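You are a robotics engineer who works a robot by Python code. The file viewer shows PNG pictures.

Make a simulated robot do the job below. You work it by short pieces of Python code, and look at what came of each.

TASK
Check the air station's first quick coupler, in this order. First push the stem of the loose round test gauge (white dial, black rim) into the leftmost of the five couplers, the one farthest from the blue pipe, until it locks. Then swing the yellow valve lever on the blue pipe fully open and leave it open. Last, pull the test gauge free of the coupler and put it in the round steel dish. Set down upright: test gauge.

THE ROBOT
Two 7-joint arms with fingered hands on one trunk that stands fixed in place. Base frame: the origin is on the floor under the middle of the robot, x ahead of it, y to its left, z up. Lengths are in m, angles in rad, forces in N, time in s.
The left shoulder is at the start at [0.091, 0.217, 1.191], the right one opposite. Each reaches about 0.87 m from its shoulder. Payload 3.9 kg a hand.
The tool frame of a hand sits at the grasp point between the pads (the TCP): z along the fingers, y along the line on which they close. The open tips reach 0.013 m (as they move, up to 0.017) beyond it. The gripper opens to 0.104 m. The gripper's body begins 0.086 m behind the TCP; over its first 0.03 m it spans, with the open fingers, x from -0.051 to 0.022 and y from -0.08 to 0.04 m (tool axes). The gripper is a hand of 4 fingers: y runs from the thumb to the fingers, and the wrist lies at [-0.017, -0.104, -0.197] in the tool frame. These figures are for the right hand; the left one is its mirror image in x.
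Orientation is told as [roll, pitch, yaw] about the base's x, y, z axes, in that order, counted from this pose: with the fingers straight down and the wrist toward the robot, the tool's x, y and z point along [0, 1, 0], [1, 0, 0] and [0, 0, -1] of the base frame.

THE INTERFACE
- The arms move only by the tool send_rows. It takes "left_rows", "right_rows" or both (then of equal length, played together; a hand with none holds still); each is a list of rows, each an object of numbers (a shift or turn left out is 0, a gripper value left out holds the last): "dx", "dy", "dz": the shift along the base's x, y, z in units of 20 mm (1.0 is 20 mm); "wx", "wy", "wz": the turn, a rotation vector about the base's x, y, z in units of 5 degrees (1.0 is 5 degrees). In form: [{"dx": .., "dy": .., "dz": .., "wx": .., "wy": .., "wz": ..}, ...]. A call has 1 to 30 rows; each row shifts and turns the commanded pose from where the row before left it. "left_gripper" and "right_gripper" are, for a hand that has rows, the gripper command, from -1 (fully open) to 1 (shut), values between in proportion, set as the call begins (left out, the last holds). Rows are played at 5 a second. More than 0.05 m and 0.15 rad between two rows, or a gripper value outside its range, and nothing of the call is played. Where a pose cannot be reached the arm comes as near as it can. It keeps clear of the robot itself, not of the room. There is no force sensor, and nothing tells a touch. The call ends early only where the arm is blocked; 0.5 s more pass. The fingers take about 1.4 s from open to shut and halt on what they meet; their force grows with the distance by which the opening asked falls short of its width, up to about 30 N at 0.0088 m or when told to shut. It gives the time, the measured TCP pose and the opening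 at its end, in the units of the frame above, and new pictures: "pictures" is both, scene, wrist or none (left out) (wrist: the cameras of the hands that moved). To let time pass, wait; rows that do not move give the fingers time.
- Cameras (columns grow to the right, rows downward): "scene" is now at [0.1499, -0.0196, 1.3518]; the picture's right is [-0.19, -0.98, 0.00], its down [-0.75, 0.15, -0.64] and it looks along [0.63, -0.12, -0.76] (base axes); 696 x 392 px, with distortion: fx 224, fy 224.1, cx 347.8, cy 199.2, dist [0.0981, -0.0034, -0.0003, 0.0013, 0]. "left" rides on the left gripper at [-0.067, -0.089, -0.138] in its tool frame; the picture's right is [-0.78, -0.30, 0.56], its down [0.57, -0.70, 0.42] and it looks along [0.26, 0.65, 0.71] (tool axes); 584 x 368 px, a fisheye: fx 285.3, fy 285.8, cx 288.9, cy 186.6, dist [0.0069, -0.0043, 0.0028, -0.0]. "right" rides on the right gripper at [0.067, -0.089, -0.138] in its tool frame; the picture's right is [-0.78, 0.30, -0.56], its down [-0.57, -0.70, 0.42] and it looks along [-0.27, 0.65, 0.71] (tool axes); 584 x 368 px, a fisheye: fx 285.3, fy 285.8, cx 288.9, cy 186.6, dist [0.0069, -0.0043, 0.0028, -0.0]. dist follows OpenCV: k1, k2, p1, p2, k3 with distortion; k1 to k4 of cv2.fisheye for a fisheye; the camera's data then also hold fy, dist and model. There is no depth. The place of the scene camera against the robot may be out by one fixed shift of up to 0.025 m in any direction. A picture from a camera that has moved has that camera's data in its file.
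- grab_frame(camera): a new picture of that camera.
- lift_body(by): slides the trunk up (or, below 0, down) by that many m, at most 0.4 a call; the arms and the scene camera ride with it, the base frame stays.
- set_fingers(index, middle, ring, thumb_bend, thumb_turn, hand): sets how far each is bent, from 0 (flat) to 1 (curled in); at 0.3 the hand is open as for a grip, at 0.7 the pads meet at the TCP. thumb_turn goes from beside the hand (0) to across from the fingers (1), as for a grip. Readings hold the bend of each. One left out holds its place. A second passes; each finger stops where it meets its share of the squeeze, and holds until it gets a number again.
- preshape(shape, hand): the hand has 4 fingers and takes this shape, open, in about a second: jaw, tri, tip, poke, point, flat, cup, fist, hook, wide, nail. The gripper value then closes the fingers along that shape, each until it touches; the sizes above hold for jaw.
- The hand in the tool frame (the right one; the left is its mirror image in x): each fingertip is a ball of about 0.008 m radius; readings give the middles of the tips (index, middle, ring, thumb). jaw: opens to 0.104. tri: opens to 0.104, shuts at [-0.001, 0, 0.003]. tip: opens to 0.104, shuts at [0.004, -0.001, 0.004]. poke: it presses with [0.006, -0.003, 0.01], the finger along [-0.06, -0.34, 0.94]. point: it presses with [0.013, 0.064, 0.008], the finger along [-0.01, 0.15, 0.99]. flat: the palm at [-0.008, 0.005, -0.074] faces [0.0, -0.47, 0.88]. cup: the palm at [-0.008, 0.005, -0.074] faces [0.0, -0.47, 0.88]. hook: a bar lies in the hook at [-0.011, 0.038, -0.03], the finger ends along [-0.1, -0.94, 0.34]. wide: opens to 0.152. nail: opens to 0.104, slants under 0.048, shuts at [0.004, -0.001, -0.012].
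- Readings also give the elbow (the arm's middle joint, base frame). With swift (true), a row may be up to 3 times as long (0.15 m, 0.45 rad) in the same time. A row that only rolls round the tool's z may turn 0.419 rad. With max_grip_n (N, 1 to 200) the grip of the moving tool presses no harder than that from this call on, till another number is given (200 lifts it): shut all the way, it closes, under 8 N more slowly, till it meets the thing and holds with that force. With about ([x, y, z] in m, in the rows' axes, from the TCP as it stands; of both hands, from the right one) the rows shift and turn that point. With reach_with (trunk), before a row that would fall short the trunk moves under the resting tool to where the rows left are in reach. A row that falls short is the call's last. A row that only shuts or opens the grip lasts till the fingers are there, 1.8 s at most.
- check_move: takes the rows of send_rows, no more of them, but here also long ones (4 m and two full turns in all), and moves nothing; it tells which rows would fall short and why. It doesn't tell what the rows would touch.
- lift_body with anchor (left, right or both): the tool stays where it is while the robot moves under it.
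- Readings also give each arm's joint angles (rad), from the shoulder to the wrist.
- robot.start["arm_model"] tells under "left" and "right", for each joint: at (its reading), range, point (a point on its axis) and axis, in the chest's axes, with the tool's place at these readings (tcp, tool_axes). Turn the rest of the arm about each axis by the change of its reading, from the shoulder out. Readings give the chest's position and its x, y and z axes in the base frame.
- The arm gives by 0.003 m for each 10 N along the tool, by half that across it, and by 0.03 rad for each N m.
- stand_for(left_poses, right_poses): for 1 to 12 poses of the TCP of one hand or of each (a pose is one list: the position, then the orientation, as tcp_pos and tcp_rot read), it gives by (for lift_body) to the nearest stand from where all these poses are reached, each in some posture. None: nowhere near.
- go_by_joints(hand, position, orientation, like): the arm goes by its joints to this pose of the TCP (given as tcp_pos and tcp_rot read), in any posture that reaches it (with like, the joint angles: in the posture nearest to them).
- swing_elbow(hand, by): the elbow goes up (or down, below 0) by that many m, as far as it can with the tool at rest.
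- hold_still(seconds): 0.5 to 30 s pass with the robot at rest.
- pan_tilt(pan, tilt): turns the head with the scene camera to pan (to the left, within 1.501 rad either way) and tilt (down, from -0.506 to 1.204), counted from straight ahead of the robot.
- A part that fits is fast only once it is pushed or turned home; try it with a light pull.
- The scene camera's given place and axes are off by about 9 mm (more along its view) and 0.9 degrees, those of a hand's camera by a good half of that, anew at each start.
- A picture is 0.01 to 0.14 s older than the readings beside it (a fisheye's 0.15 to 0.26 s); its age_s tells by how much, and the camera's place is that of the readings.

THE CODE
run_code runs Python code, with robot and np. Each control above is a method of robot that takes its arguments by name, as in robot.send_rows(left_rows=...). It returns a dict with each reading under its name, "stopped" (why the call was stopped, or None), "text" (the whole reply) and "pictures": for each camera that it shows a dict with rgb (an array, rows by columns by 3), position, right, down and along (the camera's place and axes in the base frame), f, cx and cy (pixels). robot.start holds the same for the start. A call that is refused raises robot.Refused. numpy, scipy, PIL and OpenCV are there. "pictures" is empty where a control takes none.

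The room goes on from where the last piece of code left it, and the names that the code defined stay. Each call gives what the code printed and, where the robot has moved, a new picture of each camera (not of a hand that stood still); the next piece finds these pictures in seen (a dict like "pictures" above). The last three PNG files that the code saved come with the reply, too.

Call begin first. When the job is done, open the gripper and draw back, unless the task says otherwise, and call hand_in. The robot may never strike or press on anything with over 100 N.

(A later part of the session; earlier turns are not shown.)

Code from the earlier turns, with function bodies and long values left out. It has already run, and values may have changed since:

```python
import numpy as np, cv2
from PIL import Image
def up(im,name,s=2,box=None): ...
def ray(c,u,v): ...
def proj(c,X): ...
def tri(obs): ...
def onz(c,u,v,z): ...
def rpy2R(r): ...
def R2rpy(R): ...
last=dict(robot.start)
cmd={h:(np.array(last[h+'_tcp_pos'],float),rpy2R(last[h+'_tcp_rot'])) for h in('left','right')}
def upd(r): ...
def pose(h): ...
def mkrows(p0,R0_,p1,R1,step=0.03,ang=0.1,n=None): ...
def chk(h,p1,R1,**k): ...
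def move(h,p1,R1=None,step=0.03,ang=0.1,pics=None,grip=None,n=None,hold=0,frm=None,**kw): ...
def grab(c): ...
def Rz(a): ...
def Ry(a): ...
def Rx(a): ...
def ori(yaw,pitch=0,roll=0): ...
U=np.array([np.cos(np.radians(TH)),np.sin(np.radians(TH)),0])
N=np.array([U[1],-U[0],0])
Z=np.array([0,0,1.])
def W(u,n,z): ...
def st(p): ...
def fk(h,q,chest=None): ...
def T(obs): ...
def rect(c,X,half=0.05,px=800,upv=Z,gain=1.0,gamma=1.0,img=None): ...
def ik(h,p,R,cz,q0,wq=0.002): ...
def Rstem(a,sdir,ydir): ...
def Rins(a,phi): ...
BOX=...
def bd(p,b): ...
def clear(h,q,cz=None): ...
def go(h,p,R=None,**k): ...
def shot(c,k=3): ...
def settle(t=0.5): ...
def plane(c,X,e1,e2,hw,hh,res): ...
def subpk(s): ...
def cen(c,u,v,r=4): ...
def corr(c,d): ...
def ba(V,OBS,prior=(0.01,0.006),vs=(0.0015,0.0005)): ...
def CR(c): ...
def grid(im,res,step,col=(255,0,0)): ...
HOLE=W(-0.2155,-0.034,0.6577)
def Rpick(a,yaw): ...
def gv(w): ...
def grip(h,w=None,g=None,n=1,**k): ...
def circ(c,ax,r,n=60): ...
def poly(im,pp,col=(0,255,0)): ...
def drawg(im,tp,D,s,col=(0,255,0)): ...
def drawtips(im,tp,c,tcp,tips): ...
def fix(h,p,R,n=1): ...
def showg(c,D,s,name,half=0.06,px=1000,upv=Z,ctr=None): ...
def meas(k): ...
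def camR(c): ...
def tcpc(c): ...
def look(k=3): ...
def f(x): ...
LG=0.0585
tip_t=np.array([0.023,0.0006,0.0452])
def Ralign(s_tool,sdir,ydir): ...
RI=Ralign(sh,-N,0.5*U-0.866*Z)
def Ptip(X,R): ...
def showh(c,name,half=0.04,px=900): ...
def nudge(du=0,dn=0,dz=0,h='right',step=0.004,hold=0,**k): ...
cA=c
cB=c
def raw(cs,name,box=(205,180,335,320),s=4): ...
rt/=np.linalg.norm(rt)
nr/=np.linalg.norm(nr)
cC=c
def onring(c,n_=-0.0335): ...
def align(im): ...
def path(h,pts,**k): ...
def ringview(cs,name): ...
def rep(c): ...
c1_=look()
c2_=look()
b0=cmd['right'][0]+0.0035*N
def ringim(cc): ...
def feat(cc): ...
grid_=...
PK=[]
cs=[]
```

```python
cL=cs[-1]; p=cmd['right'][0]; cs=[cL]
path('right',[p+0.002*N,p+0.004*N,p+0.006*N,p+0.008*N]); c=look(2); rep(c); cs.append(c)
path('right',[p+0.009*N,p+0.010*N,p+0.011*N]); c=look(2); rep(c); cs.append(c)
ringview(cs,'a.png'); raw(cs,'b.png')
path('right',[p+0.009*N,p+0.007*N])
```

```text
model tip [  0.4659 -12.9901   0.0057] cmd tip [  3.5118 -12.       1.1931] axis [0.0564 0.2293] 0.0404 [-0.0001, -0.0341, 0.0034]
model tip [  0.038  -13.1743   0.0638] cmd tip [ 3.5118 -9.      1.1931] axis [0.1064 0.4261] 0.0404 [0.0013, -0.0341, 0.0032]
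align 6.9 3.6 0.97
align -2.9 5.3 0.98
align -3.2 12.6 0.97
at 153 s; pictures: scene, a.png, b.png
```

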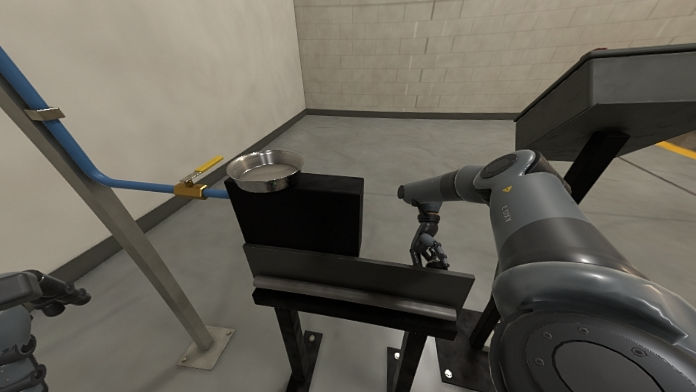

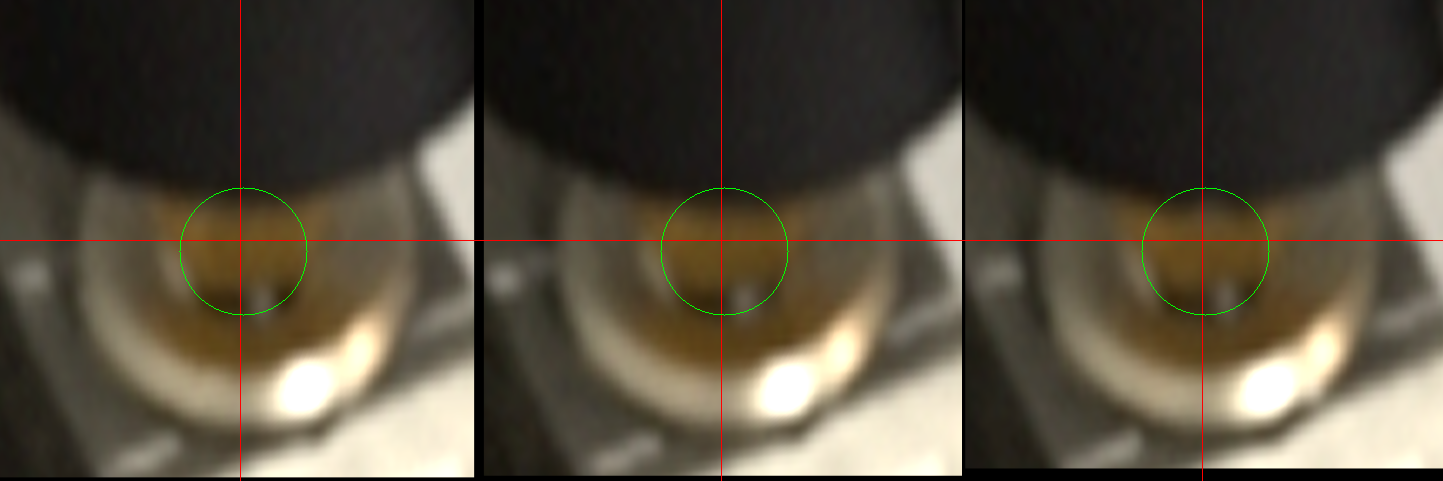

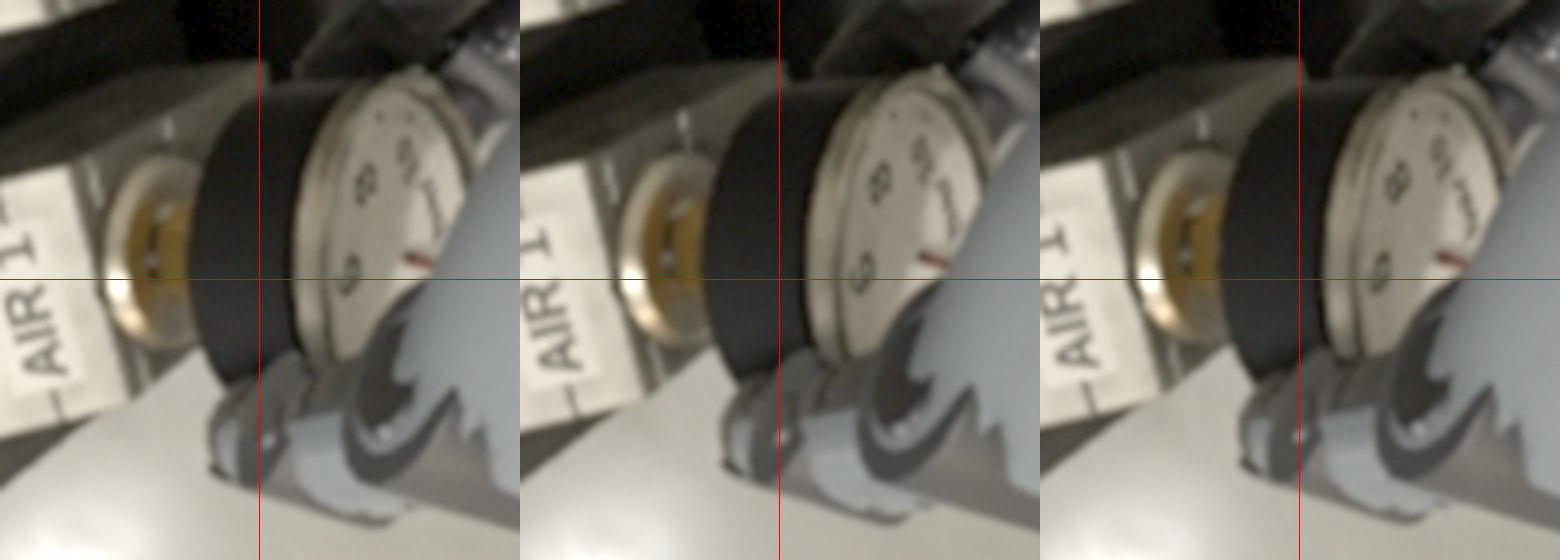

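```python
Plock=cmd['right'][0].copy(); print(st(Plock))
grip('right',0.086,n=4); settle()
go('right',Plock+0.035*N,RI,step=0.008)
c=look(); cE=c
GDl=HOLE+(LG-0.012)*N
showg(c,GDl,-N,'a.png',half=0.05,px=800,upv=Z)
```

```text
[-0.2096  0.0037  0.6598]
w 0.088 [0.37, 0.37, 0.95, 0.36, 0.98] [[0.0104, 0.0513, 0.0043], [-0.0115, 0.0505, 0.0043], [-0.03, -0.0068, -0.054], [-0.0002, -0.0511, 0.0032]] None
right at [ 0.3664 -0.5305  0.6597] rpy [1.093 1.047 0.832] err mm [-1.5  1.4 -0.1] deg [0.14 0.17 0.  ] w 0.088 q [1.126, 1.157, -1.878, 0.663, 2.461, -1.82, -0.435] elb [0.2757, -0.4398, 0.9518]
  clear {'upper': (0.125, 'rail'), 'fore': (0.106, 'rail'), 'hand': (0.089, 'coup'), 'cam': (0.152, 'coup')}
at 157 s; pictures: scene, right, a.png
```

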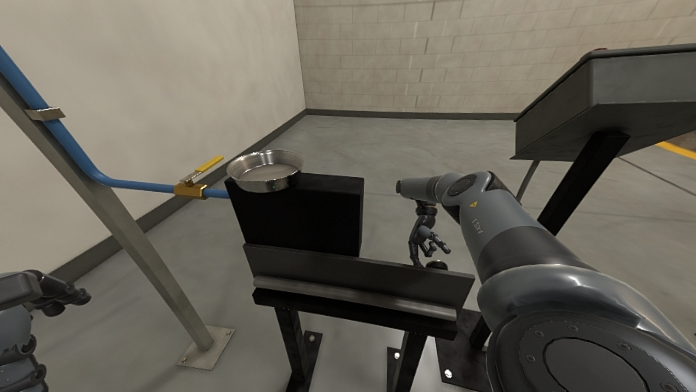

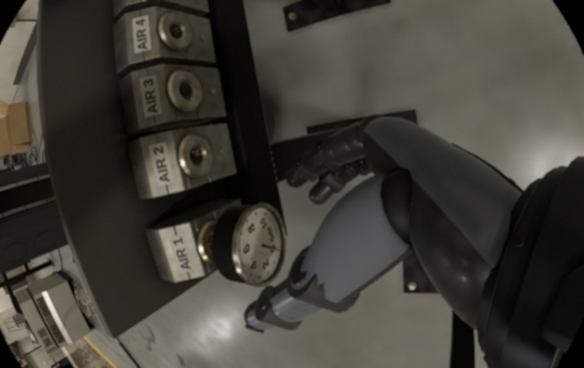

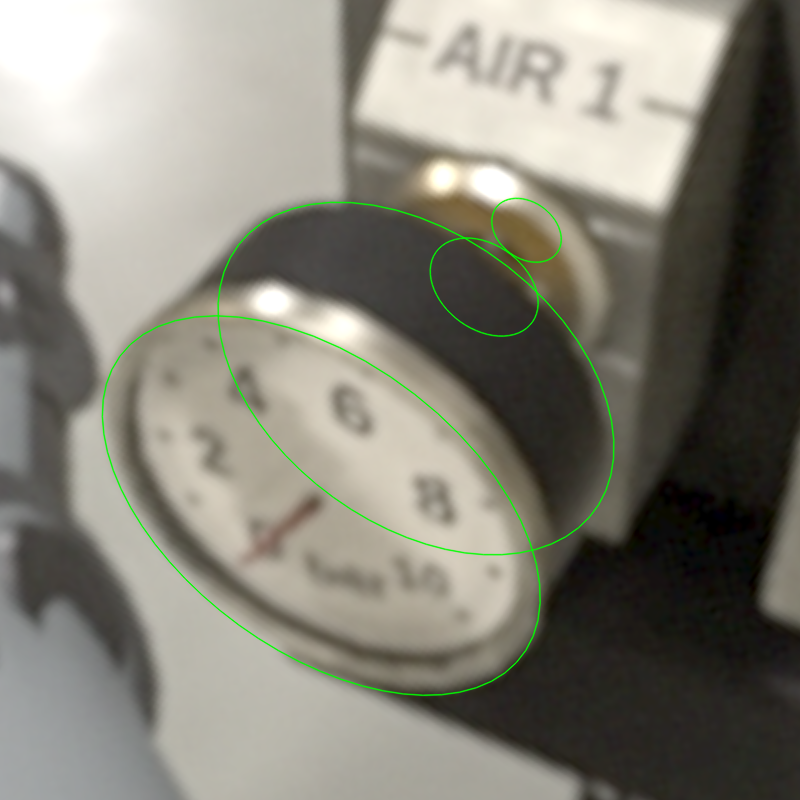

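```python
r=upd(robot.pan_tilt(pan=-0.15,tilt=0.45))
LV={}
for k,p,R in [('a',W(0.42,-0.25,1.03),ori(-20,-10)),('b',W(0.50,-0.10,1.02),ori(-35,-10)),('c',W(0.50,-0.04,0.99),ori(-35,-15))]:
    if go('left',p,R) is None: continue
    settle(); LV[k]=shot('left')
VP=W(0.423,-0.04,0.9)
ims=[rect(LV[k],VP+0.03*N,0.1,700,gain=1.5,gamma=0.8)[0] for k in LV]
Image.fromarray(np.hstack(ims[-2:])).save('a.png')
```

```text
left at [0.6081 0.1188 1.0275] rpy [ 0.001 -0.168 -0.351] err mm [-0.9  1.3 -2.5] deg [ 0.18  0.33 -0.1 ] w 0.1038 q [1.344, 1.082, -0.585, 1.574, -1.833, 1.431, -2.768] elb [0.3051, 0.409, 1.0226]
  clear {'upper': (0.489, 'dish'), 'fore': (0.318, 'dish'), 'hand': (0.207, 'dish'), 'cam': (0.241, 'dish')}
NOT MOVED: left hand would fall short: row 5, 6, 7, 8, 9, 10 (row 5: joint 7 at its end (1 is at the shoulder); short by 0.008 m and 0.017 rad; another posture of the arm reaches the last pose; with reach_with the robot looks for a place from which the rows are in reach)
left fingertips at the last pose, as now bent (base frame): [[0.814, 0.023, 1.028], [0.828, 0.041, 1.027], [0.841, 0.062, 1.031], [0.724, 0.1, 1.009]]
NOT MOVED: left hand would fall short: row 5, 6, 7, 8, 9, 10 (row 5: joint 7 at its end (1 is at the shoulder); short by 0.007 m and 0.017 rad; another posture of the arm reaches the last pose; with reach_with the robot looks for a place from which the rows are in reach)
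left fingertips at the last pose, as now bent (base frame): [[0.855, -0.018, 1.003], [0.869, 0.0, 1.003], [0.882, 0.02, 1.006], [0.767, 0.058, 0.974]]
at 161 s; pictures: scene, left, a.png
```

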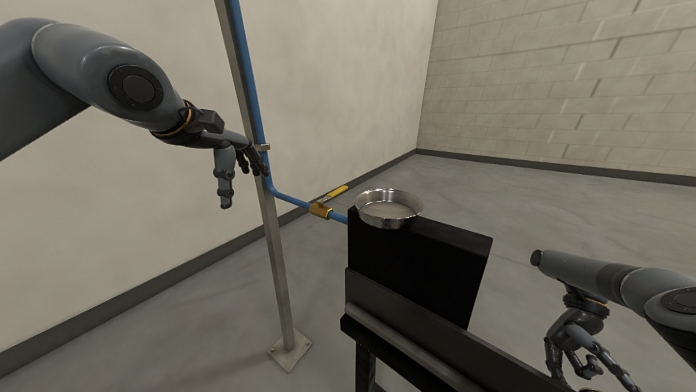

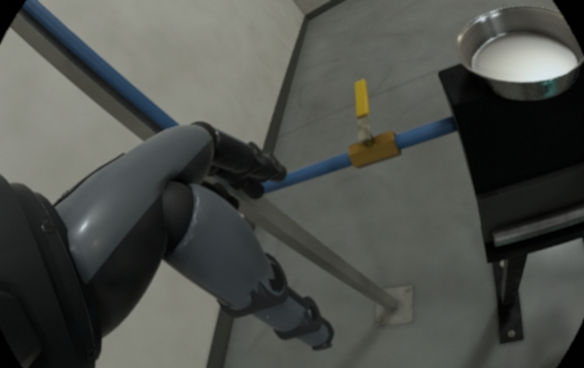

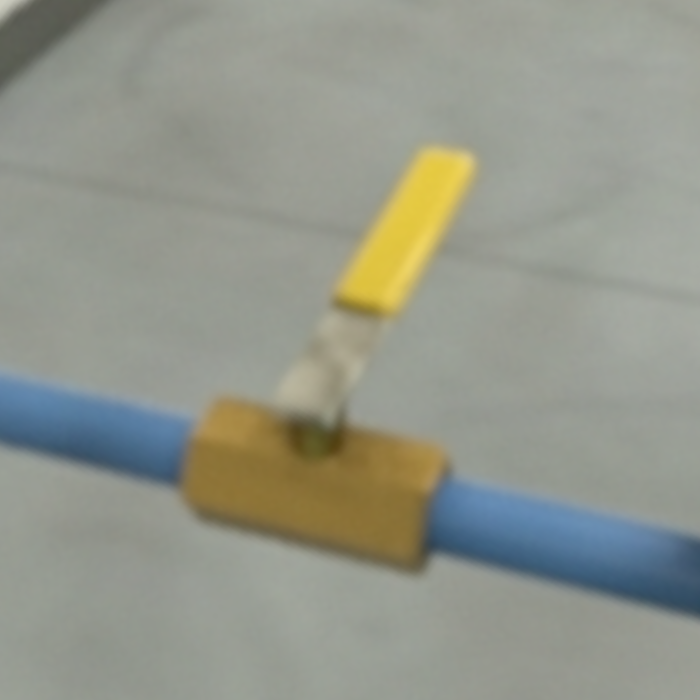

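```python
BOX['gauge']=([-0.245,-0.035,0.628],[-0.186,0.016,0.687])
go('left',[0.45,0.33,1.05],ori(0,0))
ok=go('right',cmd['right'][0]+0.015*N+0.03*Z,Rins(35,-60))
ok=ok and go('right',W(-0.2,0.06,0.76),Rins(42,-60))
ok=ok and go('right',W(-0.17,0.04,0.85),ori(-45,35))
if ok:
    r=upd(robot.lift_body(by=0.2)); cmd['left']=pose('left'); cmd['right']=pose('right'); print(last['chest position'],st(pose('right')[0]))
    go('right',W(-0.05,0.03,1.10),ori(-25,0))
```

```text
left at [0.4498 0.328  1.0479] rpy [ 0.     0.002 -0.002] err mm [-0.2 -2.  -2.1] deg [ 0.    0.11 -0.11] w 0.1038 q [0.846, 2.187, -0.401, 1.855, -1.073, 1.26, -2.876] elb [0.0439, 0.4641, 1.133]
  clear {'upper': (0.503, 'dish'), 'fore': (0.514, 'dish'), 'hand': (0.425, 'dish'), 'cam': (0.432, 'dish')}
right at [ 0.3768 -0.5416  0.6892] rpy [0.977 1.049 0.797] err mm [-1.7  0.9 -0.6] deg [ 0.27  0.42 -0.18] w 0.088 q [1.258, 1.237, -1.951, 0.78, 2.423, -1.803, -0.438] elb [0.2701, -0.4486, 0.9775]
  clear {'upper': (0.153, 'rail'), 'fore': (0.136, 'rail'), 'hand': (0.07, 'gauge'), 'cam': (0.16, 'box')}
right at [ 0.3884 -0.5405  0.7595] rpy [0.848 1.045 0.797] err mm [-1.4 -0.4 -0.5] deg [0.3  0.12 0.16] w 0.088 q [1.484, 1.384, -1.988, 1.021, 2.309, -1.827, -0.384] elb [0.2492, -0.4582, 1.0352]
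  clear {'upper': (0.197, 'box'), 'fore': (0.159, 'box'), 'hand': (0.109, 'gauge'), 'cam': (0.14, 'box')}
right at [ 0.3961 -0.5056  0.8514] rpy [ 0.008  0.613 -0.781] err mm [-0.8 -0.8  1.4] deg [ 0.35 -0.18 -0.01] w 0.088 q [1.962, 2.119, -1.918, 1.937, 1.77, -1.569, 0.93] elb [0.0513, -0.4975, 1.0567]
  clear {'upper': (0.265, 'desk'), 'fore': (0.161, 'desk'), 'hand': (0.156, 'box'), 'cam': (0.112, 'box')}
[0.0012, -0.0005, 1.1682] [-0.172   0.0392  1.049 ]
right at [ 0.4752 -0.4113  1.0996] rpy [-0.004 -0.003 -0.44 ] err mm [ 0.5  1.6 -0.4] deg [-0.28 -0.06 -0.21] w 0.088 q [1.934, 2.154, -1.794, 2.382, 1.281, -1.243, 1.098] elb [0.0425, -0.4958, 1.2563]
  clear {'upper': (0.306, 'desk'), 'fore': (0.293, 'desk'), 'hand': (0.216, 'box'), 'cam': (0.277, 'dish')}
at 173 s; pictures: scene, right, left
```

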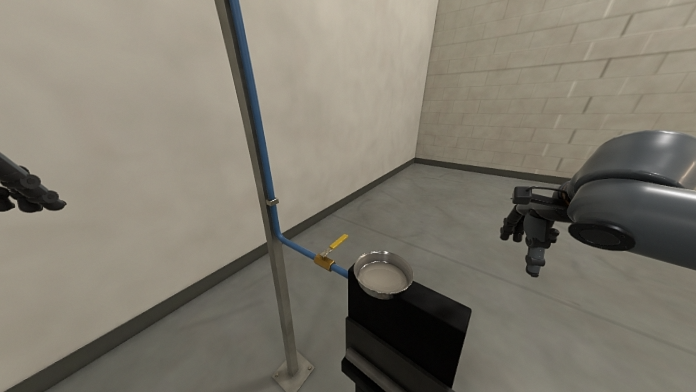

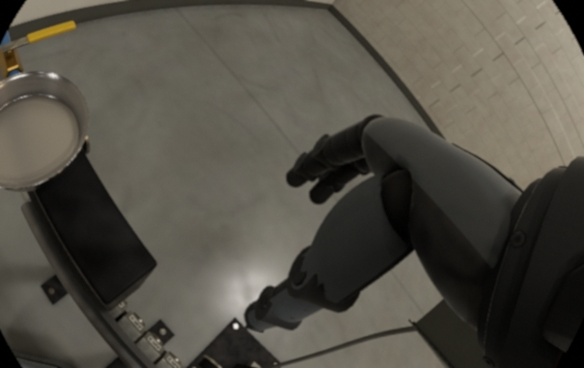

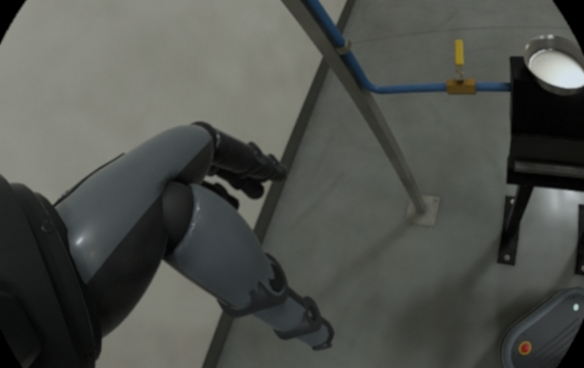

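```python
KV={}
for k,p,R in [('d1',W(0.17,0.03,1.08),ori(0,0)),('a',W(0.33,0.08,1.05),ori(10,-5)),('b',W(0.43,0.08,1.02),ori(10,-10)),('c',W(0.42,0.0,1.0),ori(10,-15))]:
    if go('right',p,R) is None: continue
    KV[k]=look()
ims=[rect(KV[k],VP+0.04*N,0.1,700,gain=1.5,gamma=0.8)[0] for k in KV]
while len(ims)<4: ims.append(np.zeros_like(ims[0]))
Image.fromarray(np.vstack([np.hstack(ims[:2]),np.hstack(ims[2:4])])).save('a.png')
```

```text
right at [ 0.6323 -0.2564  1.0816] rpy [ 0.003  0.003 -0.004] err mm [2.1 0.9 1.6] deg [ 0.17  0.17 -0.23] w 0.088 q [1.897, 1.475, -1.813, 1.963, 1.393, -0.942, 0.983] elb [0.2226, -0.4475, 1.3084]
  clear {'upper': (0.29, 'desk'), 'fore': (0.268, 'dish'), 'hand': (0.149, 'dish'), 'cam': (0.222, 'dish')}
right at [ 0.7796 -0.1805  1.0523] rpy [ 0.    -0.089  0.171] err mm [ 0.9 -1.   2.3] deg [ 0.02 -0.1  -0.2 ] w 0.088 q [1.756, 0.941, -1.763, 1.307, 1.525, -0.723, 0.691] elb [0.3362, -0.3457, 1.2745]
  clear {'upper': (0.295, 'box'), 'fore': (0.225, 'dish'), 'hand': (0.129, 'dish'), 'cam': (0.183, 'dish')}
right at [ 0.8514 -0.1088  1.0209] rpy [ 0.    -0.175  0.176] err mm [2.  0.  0.9] deg [ 0.   -0.03  0.08] w 0.088 q [1.648, 0.513, -1.679, 0.747, 1.55, -0.661, 0.555] elb [0.3757, -0.2443, 1.2148]
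  clear {'upper': (0.215, 'dish'), 'fore': (0.185, 'dish'), 'hand': (0.143, 'dish'), 'cam': (0.17, 'dish')}
right at [ 0.7863 -0.0572  1.0029] rpy [-0.002 -0.269  0.172] err mm [0.5 2.1 2.9] deg [-0.04 -0.43 -0.18] w 0.088 q [1.726, 0.738, -1.894, 1.351, 0.951, -0.576, 1.367] elb [0.3619, -0.3007, 1.251]
  clear {'upper': (0.264, 'box'), 'fore': (0.15, 'dish'), 'hand': (0.107, 'dish'), 'cam': (0.134, 'dish')}
at 182 s; pictures: scene, right, a.png
```

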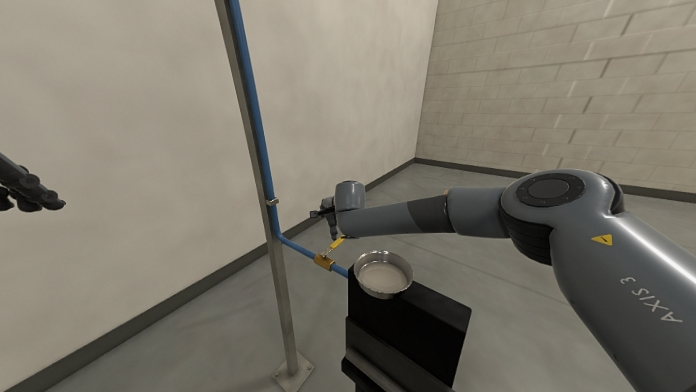

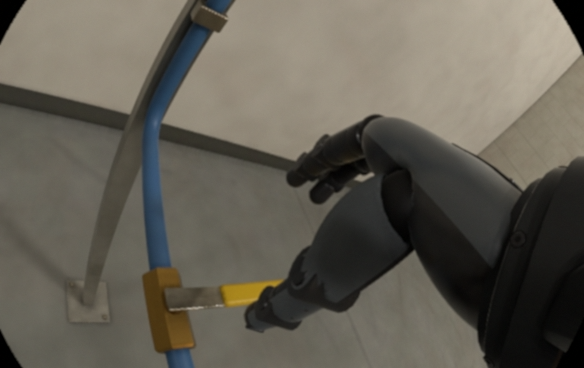

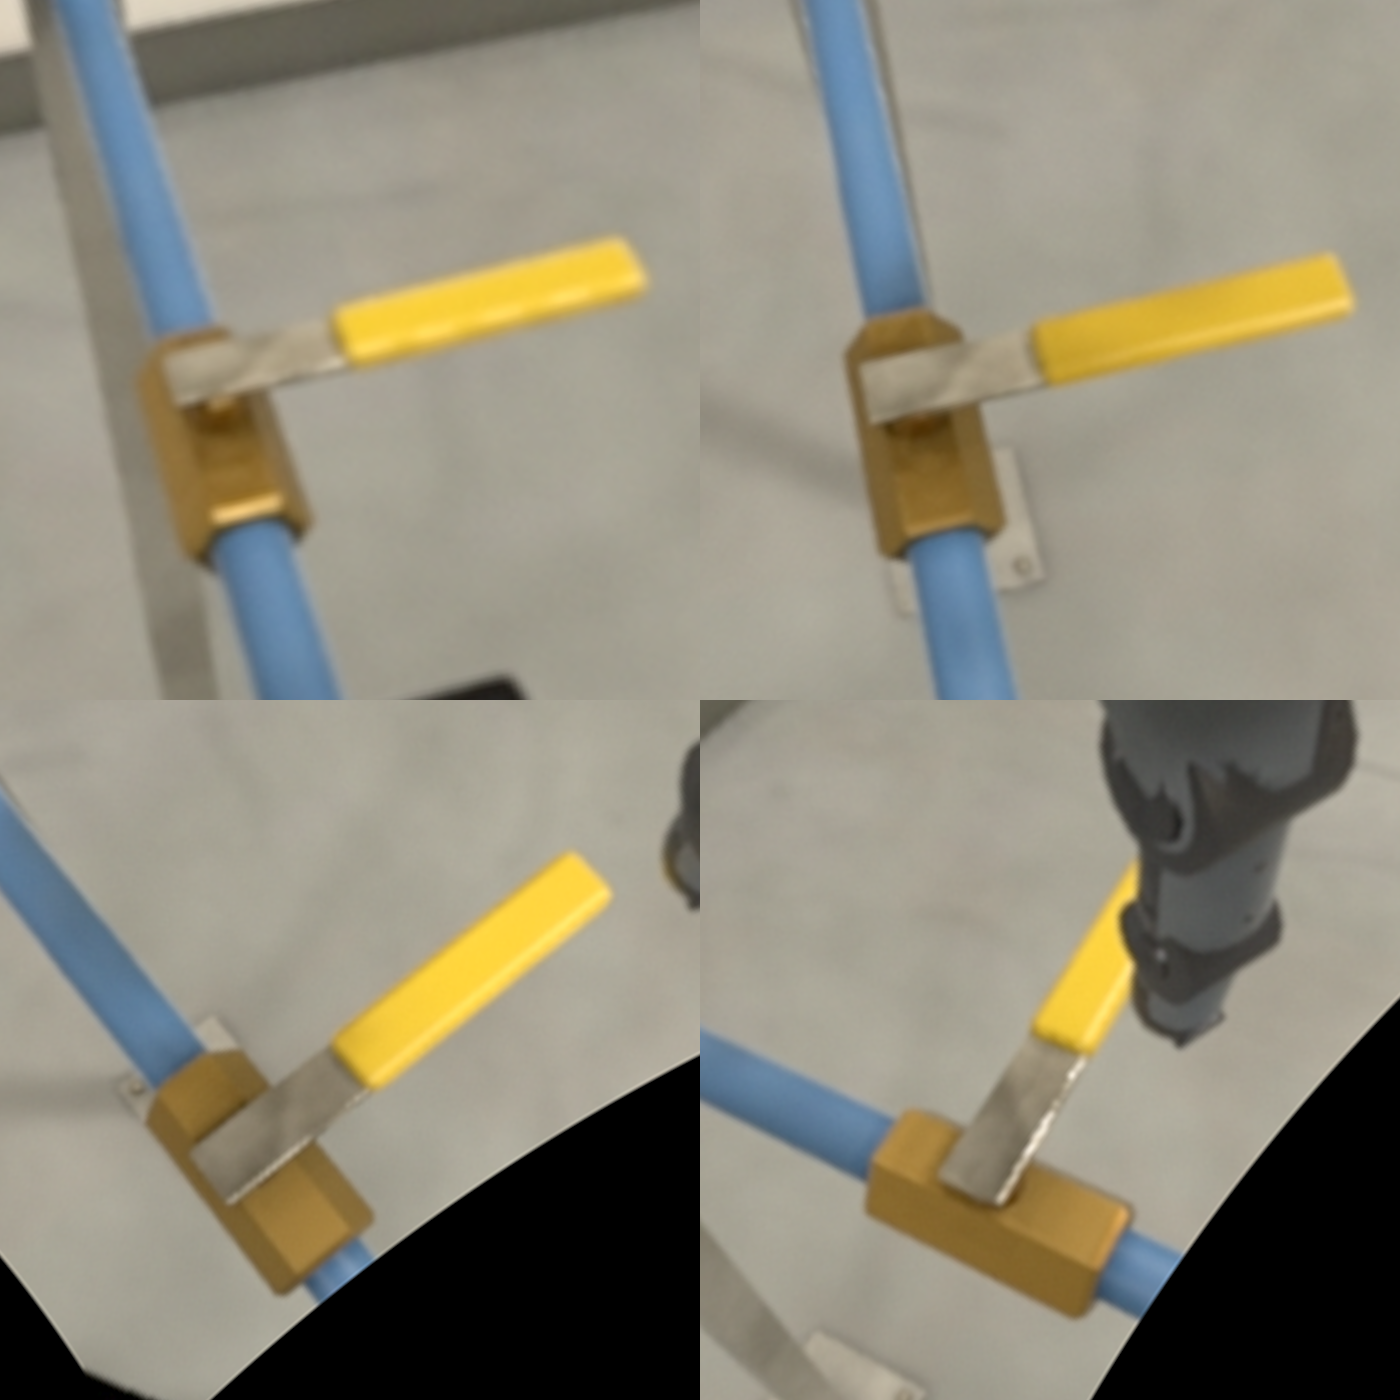

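```python
TK={k:rect(KV[k],VP+0.04*N,0.1,700)[2] for k in KV}
vp={'tip far':{'d1':(622,237),'a':(633,254),'b':(574,151)},'tip near':{'d1':(642,272),'a':(651,298),'b':(610,189)},
'yel far':{'d1':(333,310),'a':(332,327),'b':(331,347),'c':(333,326)},
'heel far':{'d1':(166,355),'a':(161,363),'b':(192,457),'c':(241,479)},'heel near':{'d1':(178,403),'a':(171,421),'b':(232,502),'c':(299,504)},
'body top near L':{'d1':(213,513),'a':(206,528),'b':(309,559),'c':(417,532)},'body top near R':{'d1':(279,497),'a':(275,518),'b':(347,522),'c':(429,504)}}
VX={}
for n_,d in vp.items():
    X,s_,e=T([(KV[k],*TK[k](*p)) for k,p in d.items()]); VX[n_]=s_; print(n_,s_,e)
print('box end',st(onz(KV['a'],*TK['a'](0,0),0.93)),st(onz(KV['d1'],*TK['d1'](512,675),0.933)))
upd(robot.preshape(shape='jaw',hand='right'))
grip('right',g=1,n=6,max_grip_n=30); settle(); print(last['right_fingertips'])
```

```text
tip far [0.4231 0.0813 0.9205] [0.0006, 0.0006, 0.0003]
tip near [0.4084 0.0808 0.9208] [0.0005, 0.0005, 0.0003]
yel far [ 0.4239 -0.0052  0.9164] [0.0009, 0.0012, 0.0011, 0.0014]
heel far [ 0.425  -0.0526  0.9122] [0.0009, 0.0004, 0.0009, 0.0011]
heel near [ 0.409  -0.0523  0.9106] [0.0004, 0.0007, 0.0009, 0.0009]
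body top near L [ 0.382  -0.047   0.9003] [0.0044, 0.0029, 0.0033, 0.0049]
body top near R [ 0.3843 -0.0309  0.8917] [0.001, 0.0024, 0.0021, 0.0013]
box end [ 0.5506 -0.0782  0.93  ] [ 0.2956 -0.003   0.933 ]
w 0.0003 [0.71, 0.71, 0.71, 0.74, 1.0] [[0.0066, 0.0039, 0.0036], [-0.0114, 0.0023, 0.0037], [-0.0306, 0.0046, 0.0011], [-0.0018, -0.002, 0.0009]] None
[[0.0066, 0.0039, 0.0036], [-0.0114, 0.0023, 0.0037], [-0.0306, 0.0046, 0.0011], [-0.0018, -0.002, 0.0009]]
at 188 s; pictures: scene, right
```

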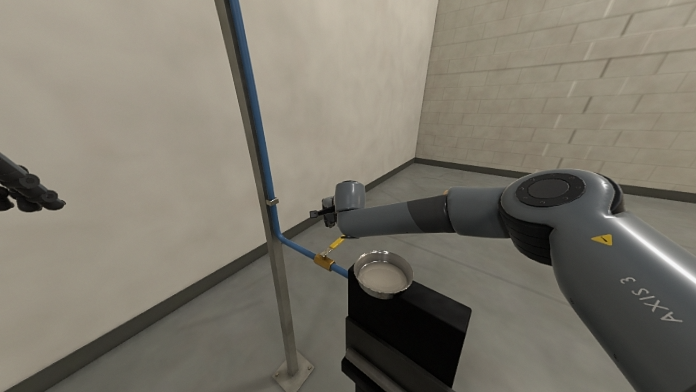

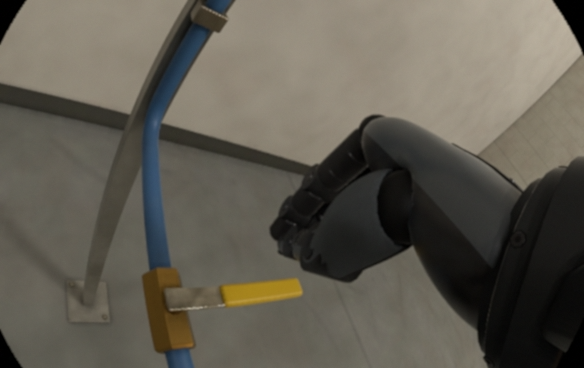

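```python
PV=W(0.4165,-0.040,0.0); tipsC=[np.array(t) for t in last['right_fingertips']]
def vpose(deg,gap=0.0,rad=0.095,z=0.911):
    a=np.radians(deg); er=np.cos(a)*N+np.sin(a)*U; et=-np.sin(a)*N+np.cos(a)*U
    R=ori(-10+40*np.clip(deg,0,100)/90,-10)
    lead=max([(R@t) for t in tipsC],key=lambda v:v@et)
    p=PV+rad*er-(0.0085+0.008+gap)*et-lead; p[2]=z
    return p,R
p,R=vpose(0,0.018); print(st(p))
for d in (0,45,90,95):
    pp,RR=vpose(d); q,e,m=ik('right',pp,RR,last['chest position'][2],np.array(last['right_joint angles'])); print(d,st(pp),round(e,4),round(m,2),q[3],clear('right',q))
ok=go('right',p+0.06*Z,R,step=0.02)
ok=ok and go('right',p,R,step=0.01)
c=look(); up(c['rgb'],'a.png',2)
```

```text
[0.374  0.0551 0.911 ]
0 [0.392  0.0551 0.911 ] 0.0 0.97 1.0638321051295707 {'upper': (0.145, 'box'), 'fore': (0.075, 'dish'), 'hand': (0.038, 'dish'), 'cam': (0.091, 'dish')}
45 [0.4646 0.0417 0.911 ] 0.0001 0.37 0.4001819791030479 {'upper': (0.144, 'dish'), 'fore': (0.081, 'dish'), 'hand': (0.051, 'pipe'), 'cam': (0.093, 'pipe')}
90 [ 0.5055 -0.0183  0.911 ] 0.0108 0.33 0.3653426781031635 {'upper': (0.147, 'dish'), 'fore': (0.08, 'dish'), 'hand': (0.034, 'pipe'), 'cam': (0.105, 'pipe')}
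95 [ 0.5068 -0.0264  0.911 ] 0.0101 0.33 0.3652933384214667 {'upper': (0.148, 'dish'), 'fore': (0.081, 'dish'), 'hand': (0.034, 'pipe'), 'cam': (0.107, 'pipe')}
right at [ 0.7926 -0.13    0.9718] rpy [ 0.001 -0.178 -0.179] err mm [0.3 0.8 0.8] deg [ 0.02 -0.21 -0.25] w 0.0003 q [1.679, 0.731, -1.888, 1.283, 1.03, -0.805, 1.491] elb [0.3647, -0.2979, 1.2379]
  clear {'upper': (0.25, 'box'), 'fore': (0.133, 'dish'), 'hand': (0.062, 'dish'), 'cam': (0.12, 'dish')}
right at [ 0.7937 -0.1302  0.9129] rpy [ 0.    -0.178 -0.176] err mm [1.4 0.6 1.9] deg [-0.03 -0.2  -0.08] w 0.0003 q [1.581, 0.67, -1.918, 1.216, 0.922, -0.747, 1.583] elb [0.3693, -0.2928, 1.2051]
  clear {'upper': (0.219, 'box'), 'fore': (0.075, 'dish'), 'hand': (0.028, 'dish'), 'cam': (0.079, 'dish')}
at 191 s; pictures: scene, right, a.png
```

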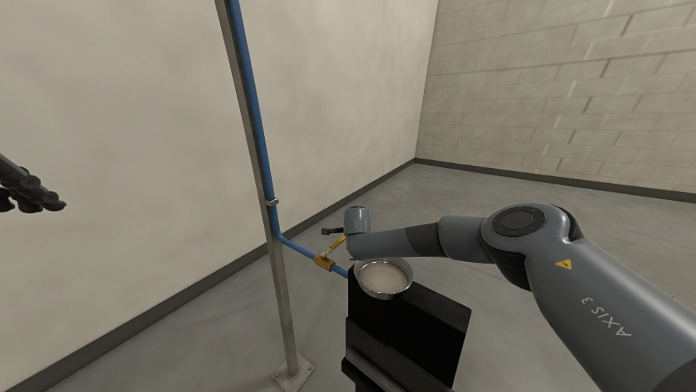

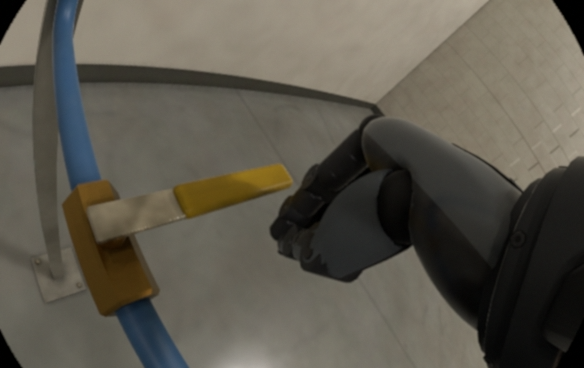

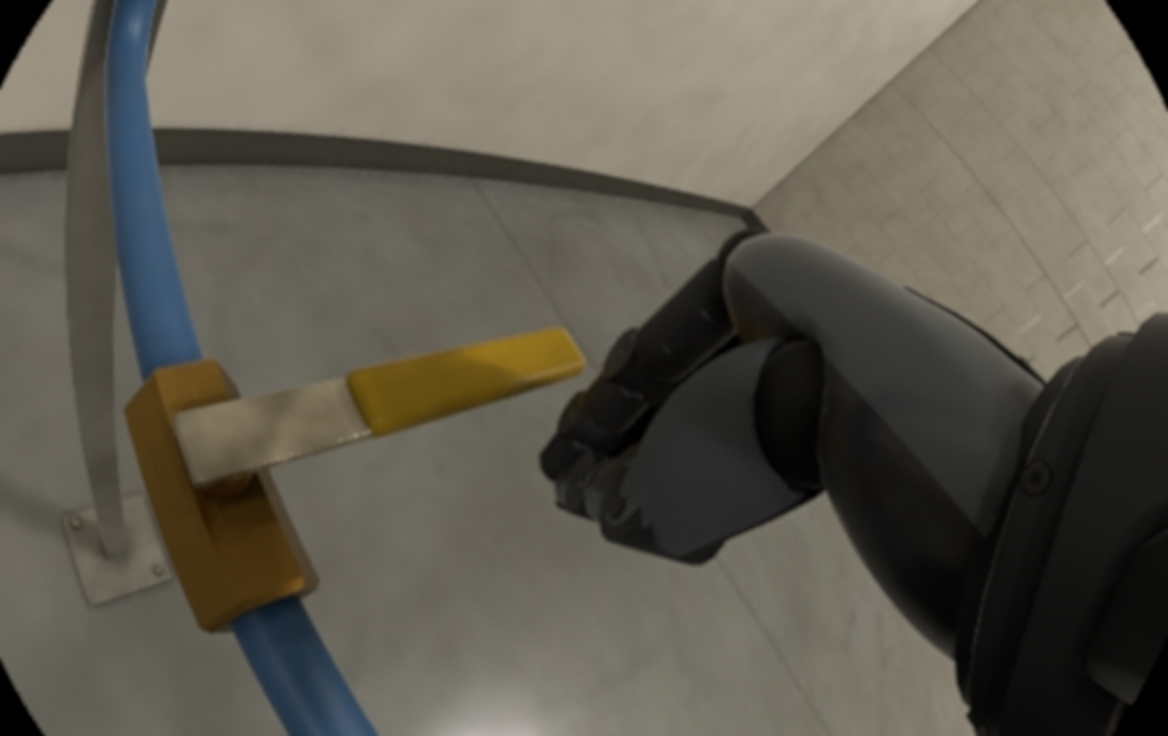

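```python
def vpose(deg,gap=0.0,rad=0.095,z=0.911):
    a=np.radians(deg); er=np.cos(a)*N+np.sin(a)*U; et=-np.sin(a)*N+np.cos(a)*U; f=np.clip(deg,0,100)/90
    R=ori(-10+35*f,-10-10*f)
    lead=max([(R@t) for t in tipsC],key=lambda v:v@et)
    p=PV+rad*er-(0.0085+0.008+gap)*et-lead; p[2]=z
    return p,R
def lever(c,name=None):
    im=plane(c,PV+0.918*Z+0.05*N+0.05*U,U,N,0.1,0.1,0.00025); a=im.astype(float)
    m=(a[...,0]>1.25*a[...,2]+25)&(a[...,1]>0.72*a[...,0])
    yy,xx=np.mgrid[:801,:801]; u=(xx-200)*0.00025; n=(yy-200)*0.00025; rr=np.hypot(u,n)
    m&=(rr>0.045)&(rr<0.125)
    ang=np.degrees(np.median(np.arctan2(u[m],n[m]))) if m.sum()>50 else None
    if name:
        o=np.clip(im*1.4,0,255).astype(np.uint8).copy(); cv2.line(o,(0,200),(800,200),(255,0,0),1); cv2.line(o,(200,0),(200,800),(255,0,0),1); Image.fromarray(o).save(name)
    return ang,int(m.sum())
print(lever(c))
for d,g in ((0,0.009),(0,0.003),(2,0),(5,0)):
    move('right',*vpose(d,g),step=0.004)
c=look(); print(lever(c,'a.png'),last['right_fingertips'])
```

```text
(np.float64(-0.25464623227285355), 25088)
right at [ 0.7993 -0.1249  0.9126] rpy [ 0.    -0.178 -0.176] err mm [ 0.7 -0.5  1.6] deg [-0.03 -0.2  -0.08] w 0.0003 q [1.576, 0.634, -1.911, 1.166, 0.946, -0.744, 1.559] elb [0.3715, -0.2834, 1.2024]
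right at [ 0.8019 -0.1209  0.9134] rpy [ 0.003 -0.179 -0.181] err mm [-1.  -0.7  2.4] deg [ 0.12 -0.28 -0.34] w 0.0003 q [1.573, 0.609, -1.906, 1.131, 0.962, -0.742, 1.543] elb [0.375, -0.2786, 1.1968]
right at [ 0.8053 -0.1194  0.913 ] rpy [ 0.001 -0.184 -0.169] err mm [-2.5 -3.2  2. ] deg [ 0.   -0.33 -0.45] w 0.0003 q [1.567, 0.595, -1.904, 1.103, 0.97, -0.728, 1.518] elb [0.3744, -0.2756, 1.194]
right at [ 0.8118 -0.1158  0.9128] rpy [-0.002 -0.186 -0.149] err mm [-0.  -2.7  1.8] deg [-0.13 -0.08 -0.5 ] w 0.0003 q [1.56, 0.576, -1.901, 1.066, 0.979, -0.705, 1.489] elb [0.3773, -0.2708, 1.1928]
(np.float64(5.194428907734806), 20383) [[0.0076, 0.003, 0.0033], [-0.0114, 0.0023, 0.0037], [-0.0306, 0.0046, 0.0011], [-0.0019, -0.0016, 0.0005]]
at 195 s; pictures: scene, right, a.png
```

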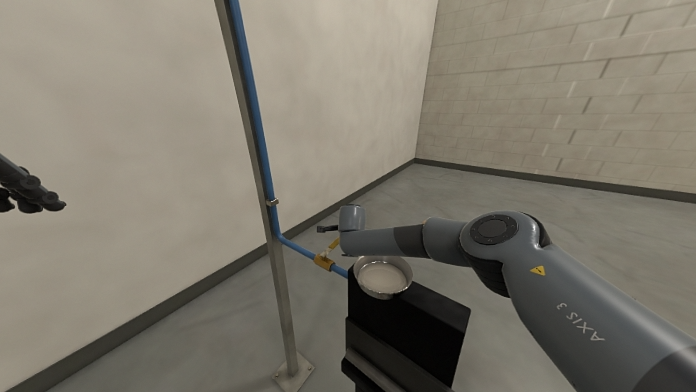

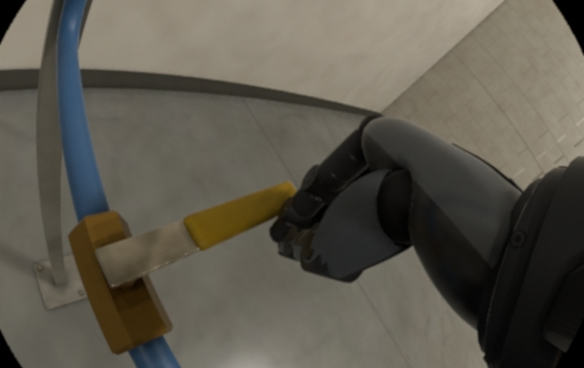

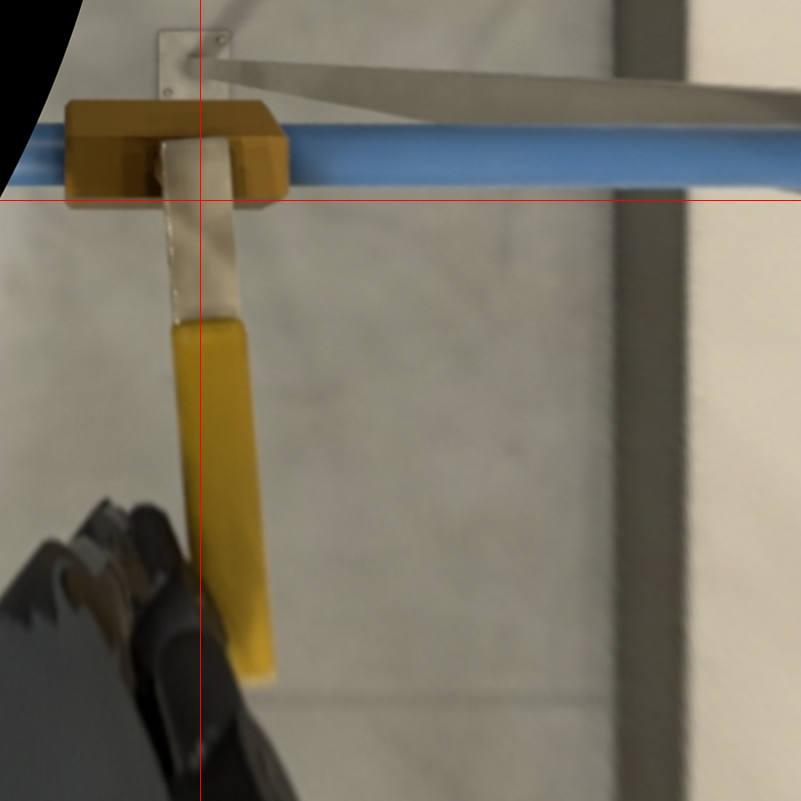

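```python
def poses(h,PP,check=True):
    p,R=cmd[h]; rows=[]
    for q,Q in PP: rows+=mkrows(p,R,q,Q,n=1); p,R=q,Q
    if check:
        t=robot.check_move(**{h+'_rows':rows})['text']
        if not t.startswith('every row'): print('NOT MOVED',t); return None
    r=upd(robot.send_rows(**{h+'_rows':rows}))
    if r['stopped']: print('STOPPED',r['stopped']); cmd[h]=pose(h); return None
    cmd[h]=(p,R); print('err',(pose(h)[0]-p)*1000,last[h+'_joint angles'],clear(h,last[h+'_joint angles'])); return r
ok=poses('right',[vpose(d) for d in np.arange(7.5,45.1,2.5)])
c=look(); a,_=lever(c,'a.png'); print(a,last['right_fingertips'])
if ok and abs(a-45)<8:
    ok=poses('right',[vpose(d) for d in np.arange(48,78.1,2.5)])
    c=look(); print(lever(c,'b.png'),last['right_fingertips'])
```

```text
err [ 0.1715 -5.5374  1.4   ] [1.504, 0.384, -1.866, 0.75, 1.107, -0.443, 1.14] {'upper': (0.164, 'dish'), 'fore': (0.074, 'dish'), 'hand': (0.049, 'pipe'), 'cam': (0.087, 'pipe')}
43.08729717005028 [[0.0076, 0.003, 0.0033], [-0.0114, 0.0023, 0.0037], [-0.0306, 0.0046, 0.0011], [-0.0019, -0.0016, 0.0005]]
err [ 2.6657 -7.1239  0.3   ] [1.508, 0.323, -1.894, 0.709, 1.19, -0.267, 0.963] {'upper': (0.154, 'dish'), 'fore': (0.066, 'dish'), 'hand': (0.032, 'pipe'), 'cam': (0.088, 'pipe')}
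(np.float64(76.19023997789206), 25706) [[0.0076, 0.003, 0.0033], [-0.0105, 0.0026, 0.0031], [-0.0306, 0.0046, 0.0011], [-0.0019, -0.0016, 0.0005]]
at 203 s; pictures: scene, right, a.png, b.png
```

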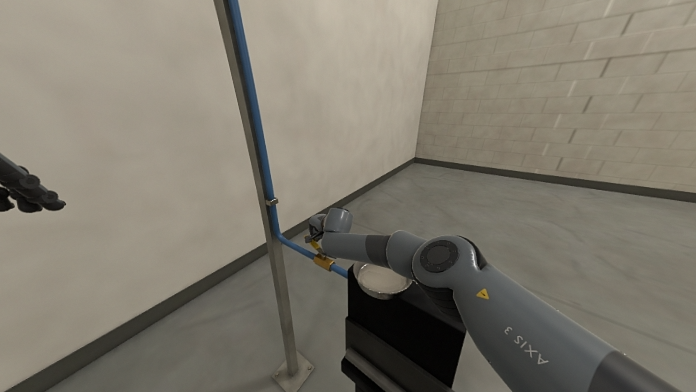

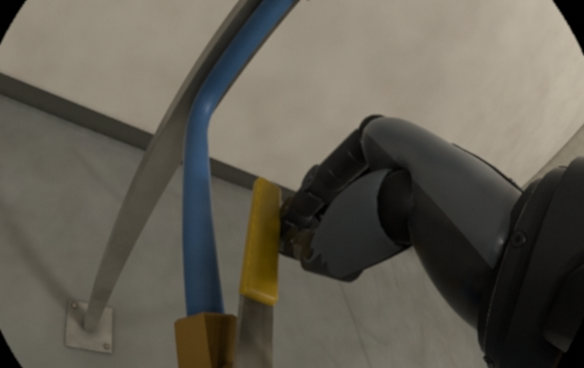

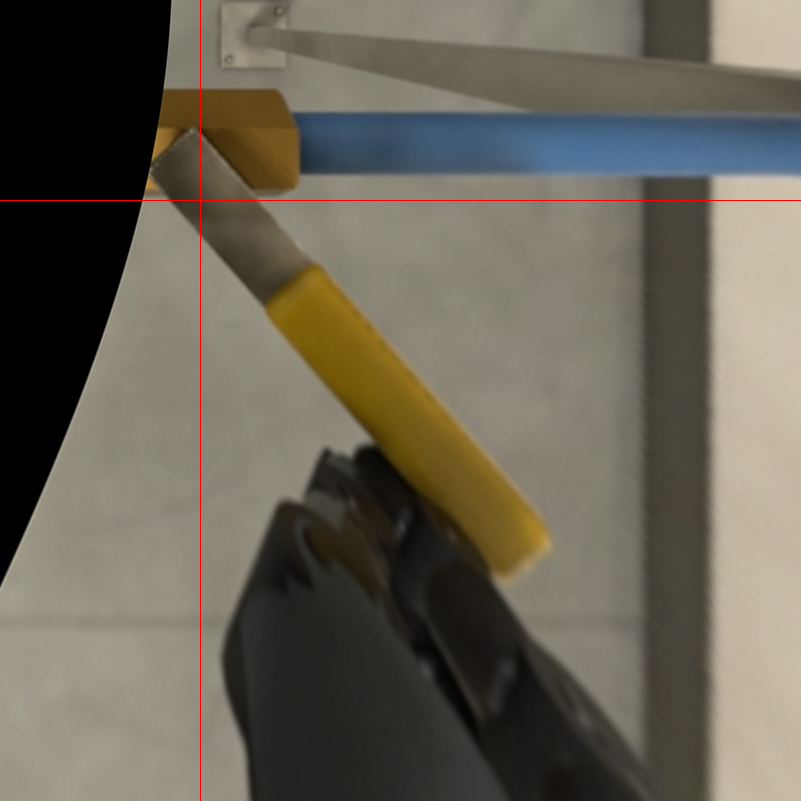

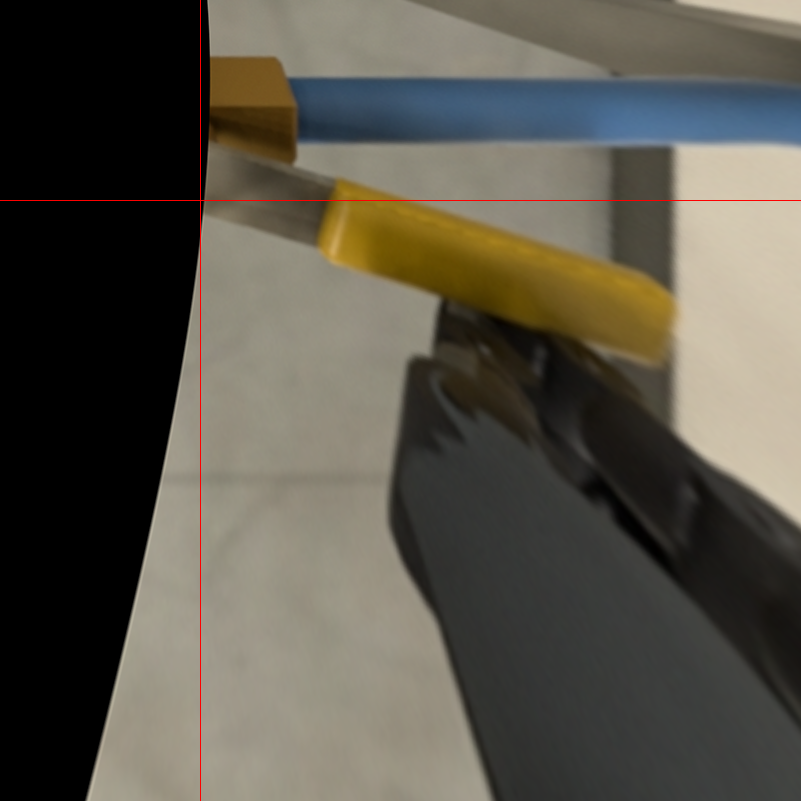

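```python
def lever2(c):
    im=plane(c,PV+0.917*Z+0.05*N+0.05*U,U,N,0.1,0.1,0.00025); a=im.astype(float)
    m=(a[...,0]>1.35*a[...,2]+20)&(a[...,1]>0.70*a[...,0])
    xs=np.arange(380,600,4); ys=np.array([np.argmax(m[:,x]&(np.arange(801)>60)) for x in xs])
    k=np.polyfit(xs,ys,1); return round(90-np.degrees(np.arctan(k[0])),2),round(float(np.polyval(k,560)),1)
print(lever2(c))
ok=poses('right',[vpose(d) for d in (80.5,83,85.5,88,90)])
c=look(); print(90,lever2(c))
prev=lever2(c)[0]
for d in (92,94,96,98,100):
    ok=poses('right',[vpose(d-1),vpose(d)]); c=look(); a=lever2(c); print(d,a)
    if not ok or (a[0]-prev<0.6 and a[0]>87): break
    prev=a[0]
lever(c,'a.png')
```

```text
(np.float64(72.3), 250.3)
err [ 2.58   -5.0513  0.7   ] [1.504, 0.347, -1.881, 0.764, 1.14, -0.208, 0.963] {'upper': (0.156, 'dish'), 'fore': (0.064, 'dish'), 'hand': (0.029, 'pipe'), 'cam': (0.091, 'pipe')}
90 (np.float64(84.45), 171.1)
err [ 3.0629 -5.844   0.6   ] [1.501, 0.351, -1.874, 0.77, 1.108, -0.202, 0.976] {'upper': (0.156, 'dish'), 'fore': (0.064, 'dish'), 'hand': (0.03, 'pipe'), 'cam': (0.092, 'pipe')}
92 (np.float64(86.16), 156.7)
err [ 5.239  -5.0671  1.2   ] [1.504, 0.353, -1.881, 0.778, 1.138, -0.183, 0.948] {'upper': (0.156, 'dish'), 'fore': (0.063, 'dish'), 'hand': (0.029, 'pipe'), 'cam': (0.092, 'pipe')}
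94 (np.float64(88.72), 136.5)
err [ 5.2058 -7.7173  2.5   ] [1.51, 0.358, -1.887, 0.789, 1.145, -0.18, 0.939] {'upper': (0.159, 'dish'), 'fore': (0.065, 'dish'), 'hand': (0.03, 'pipe'), 'cam': (0.093, 'pipe')}
96 (np.float64(88.84), 137.9)
at 208 s; pictures: scene, right, a.png
```

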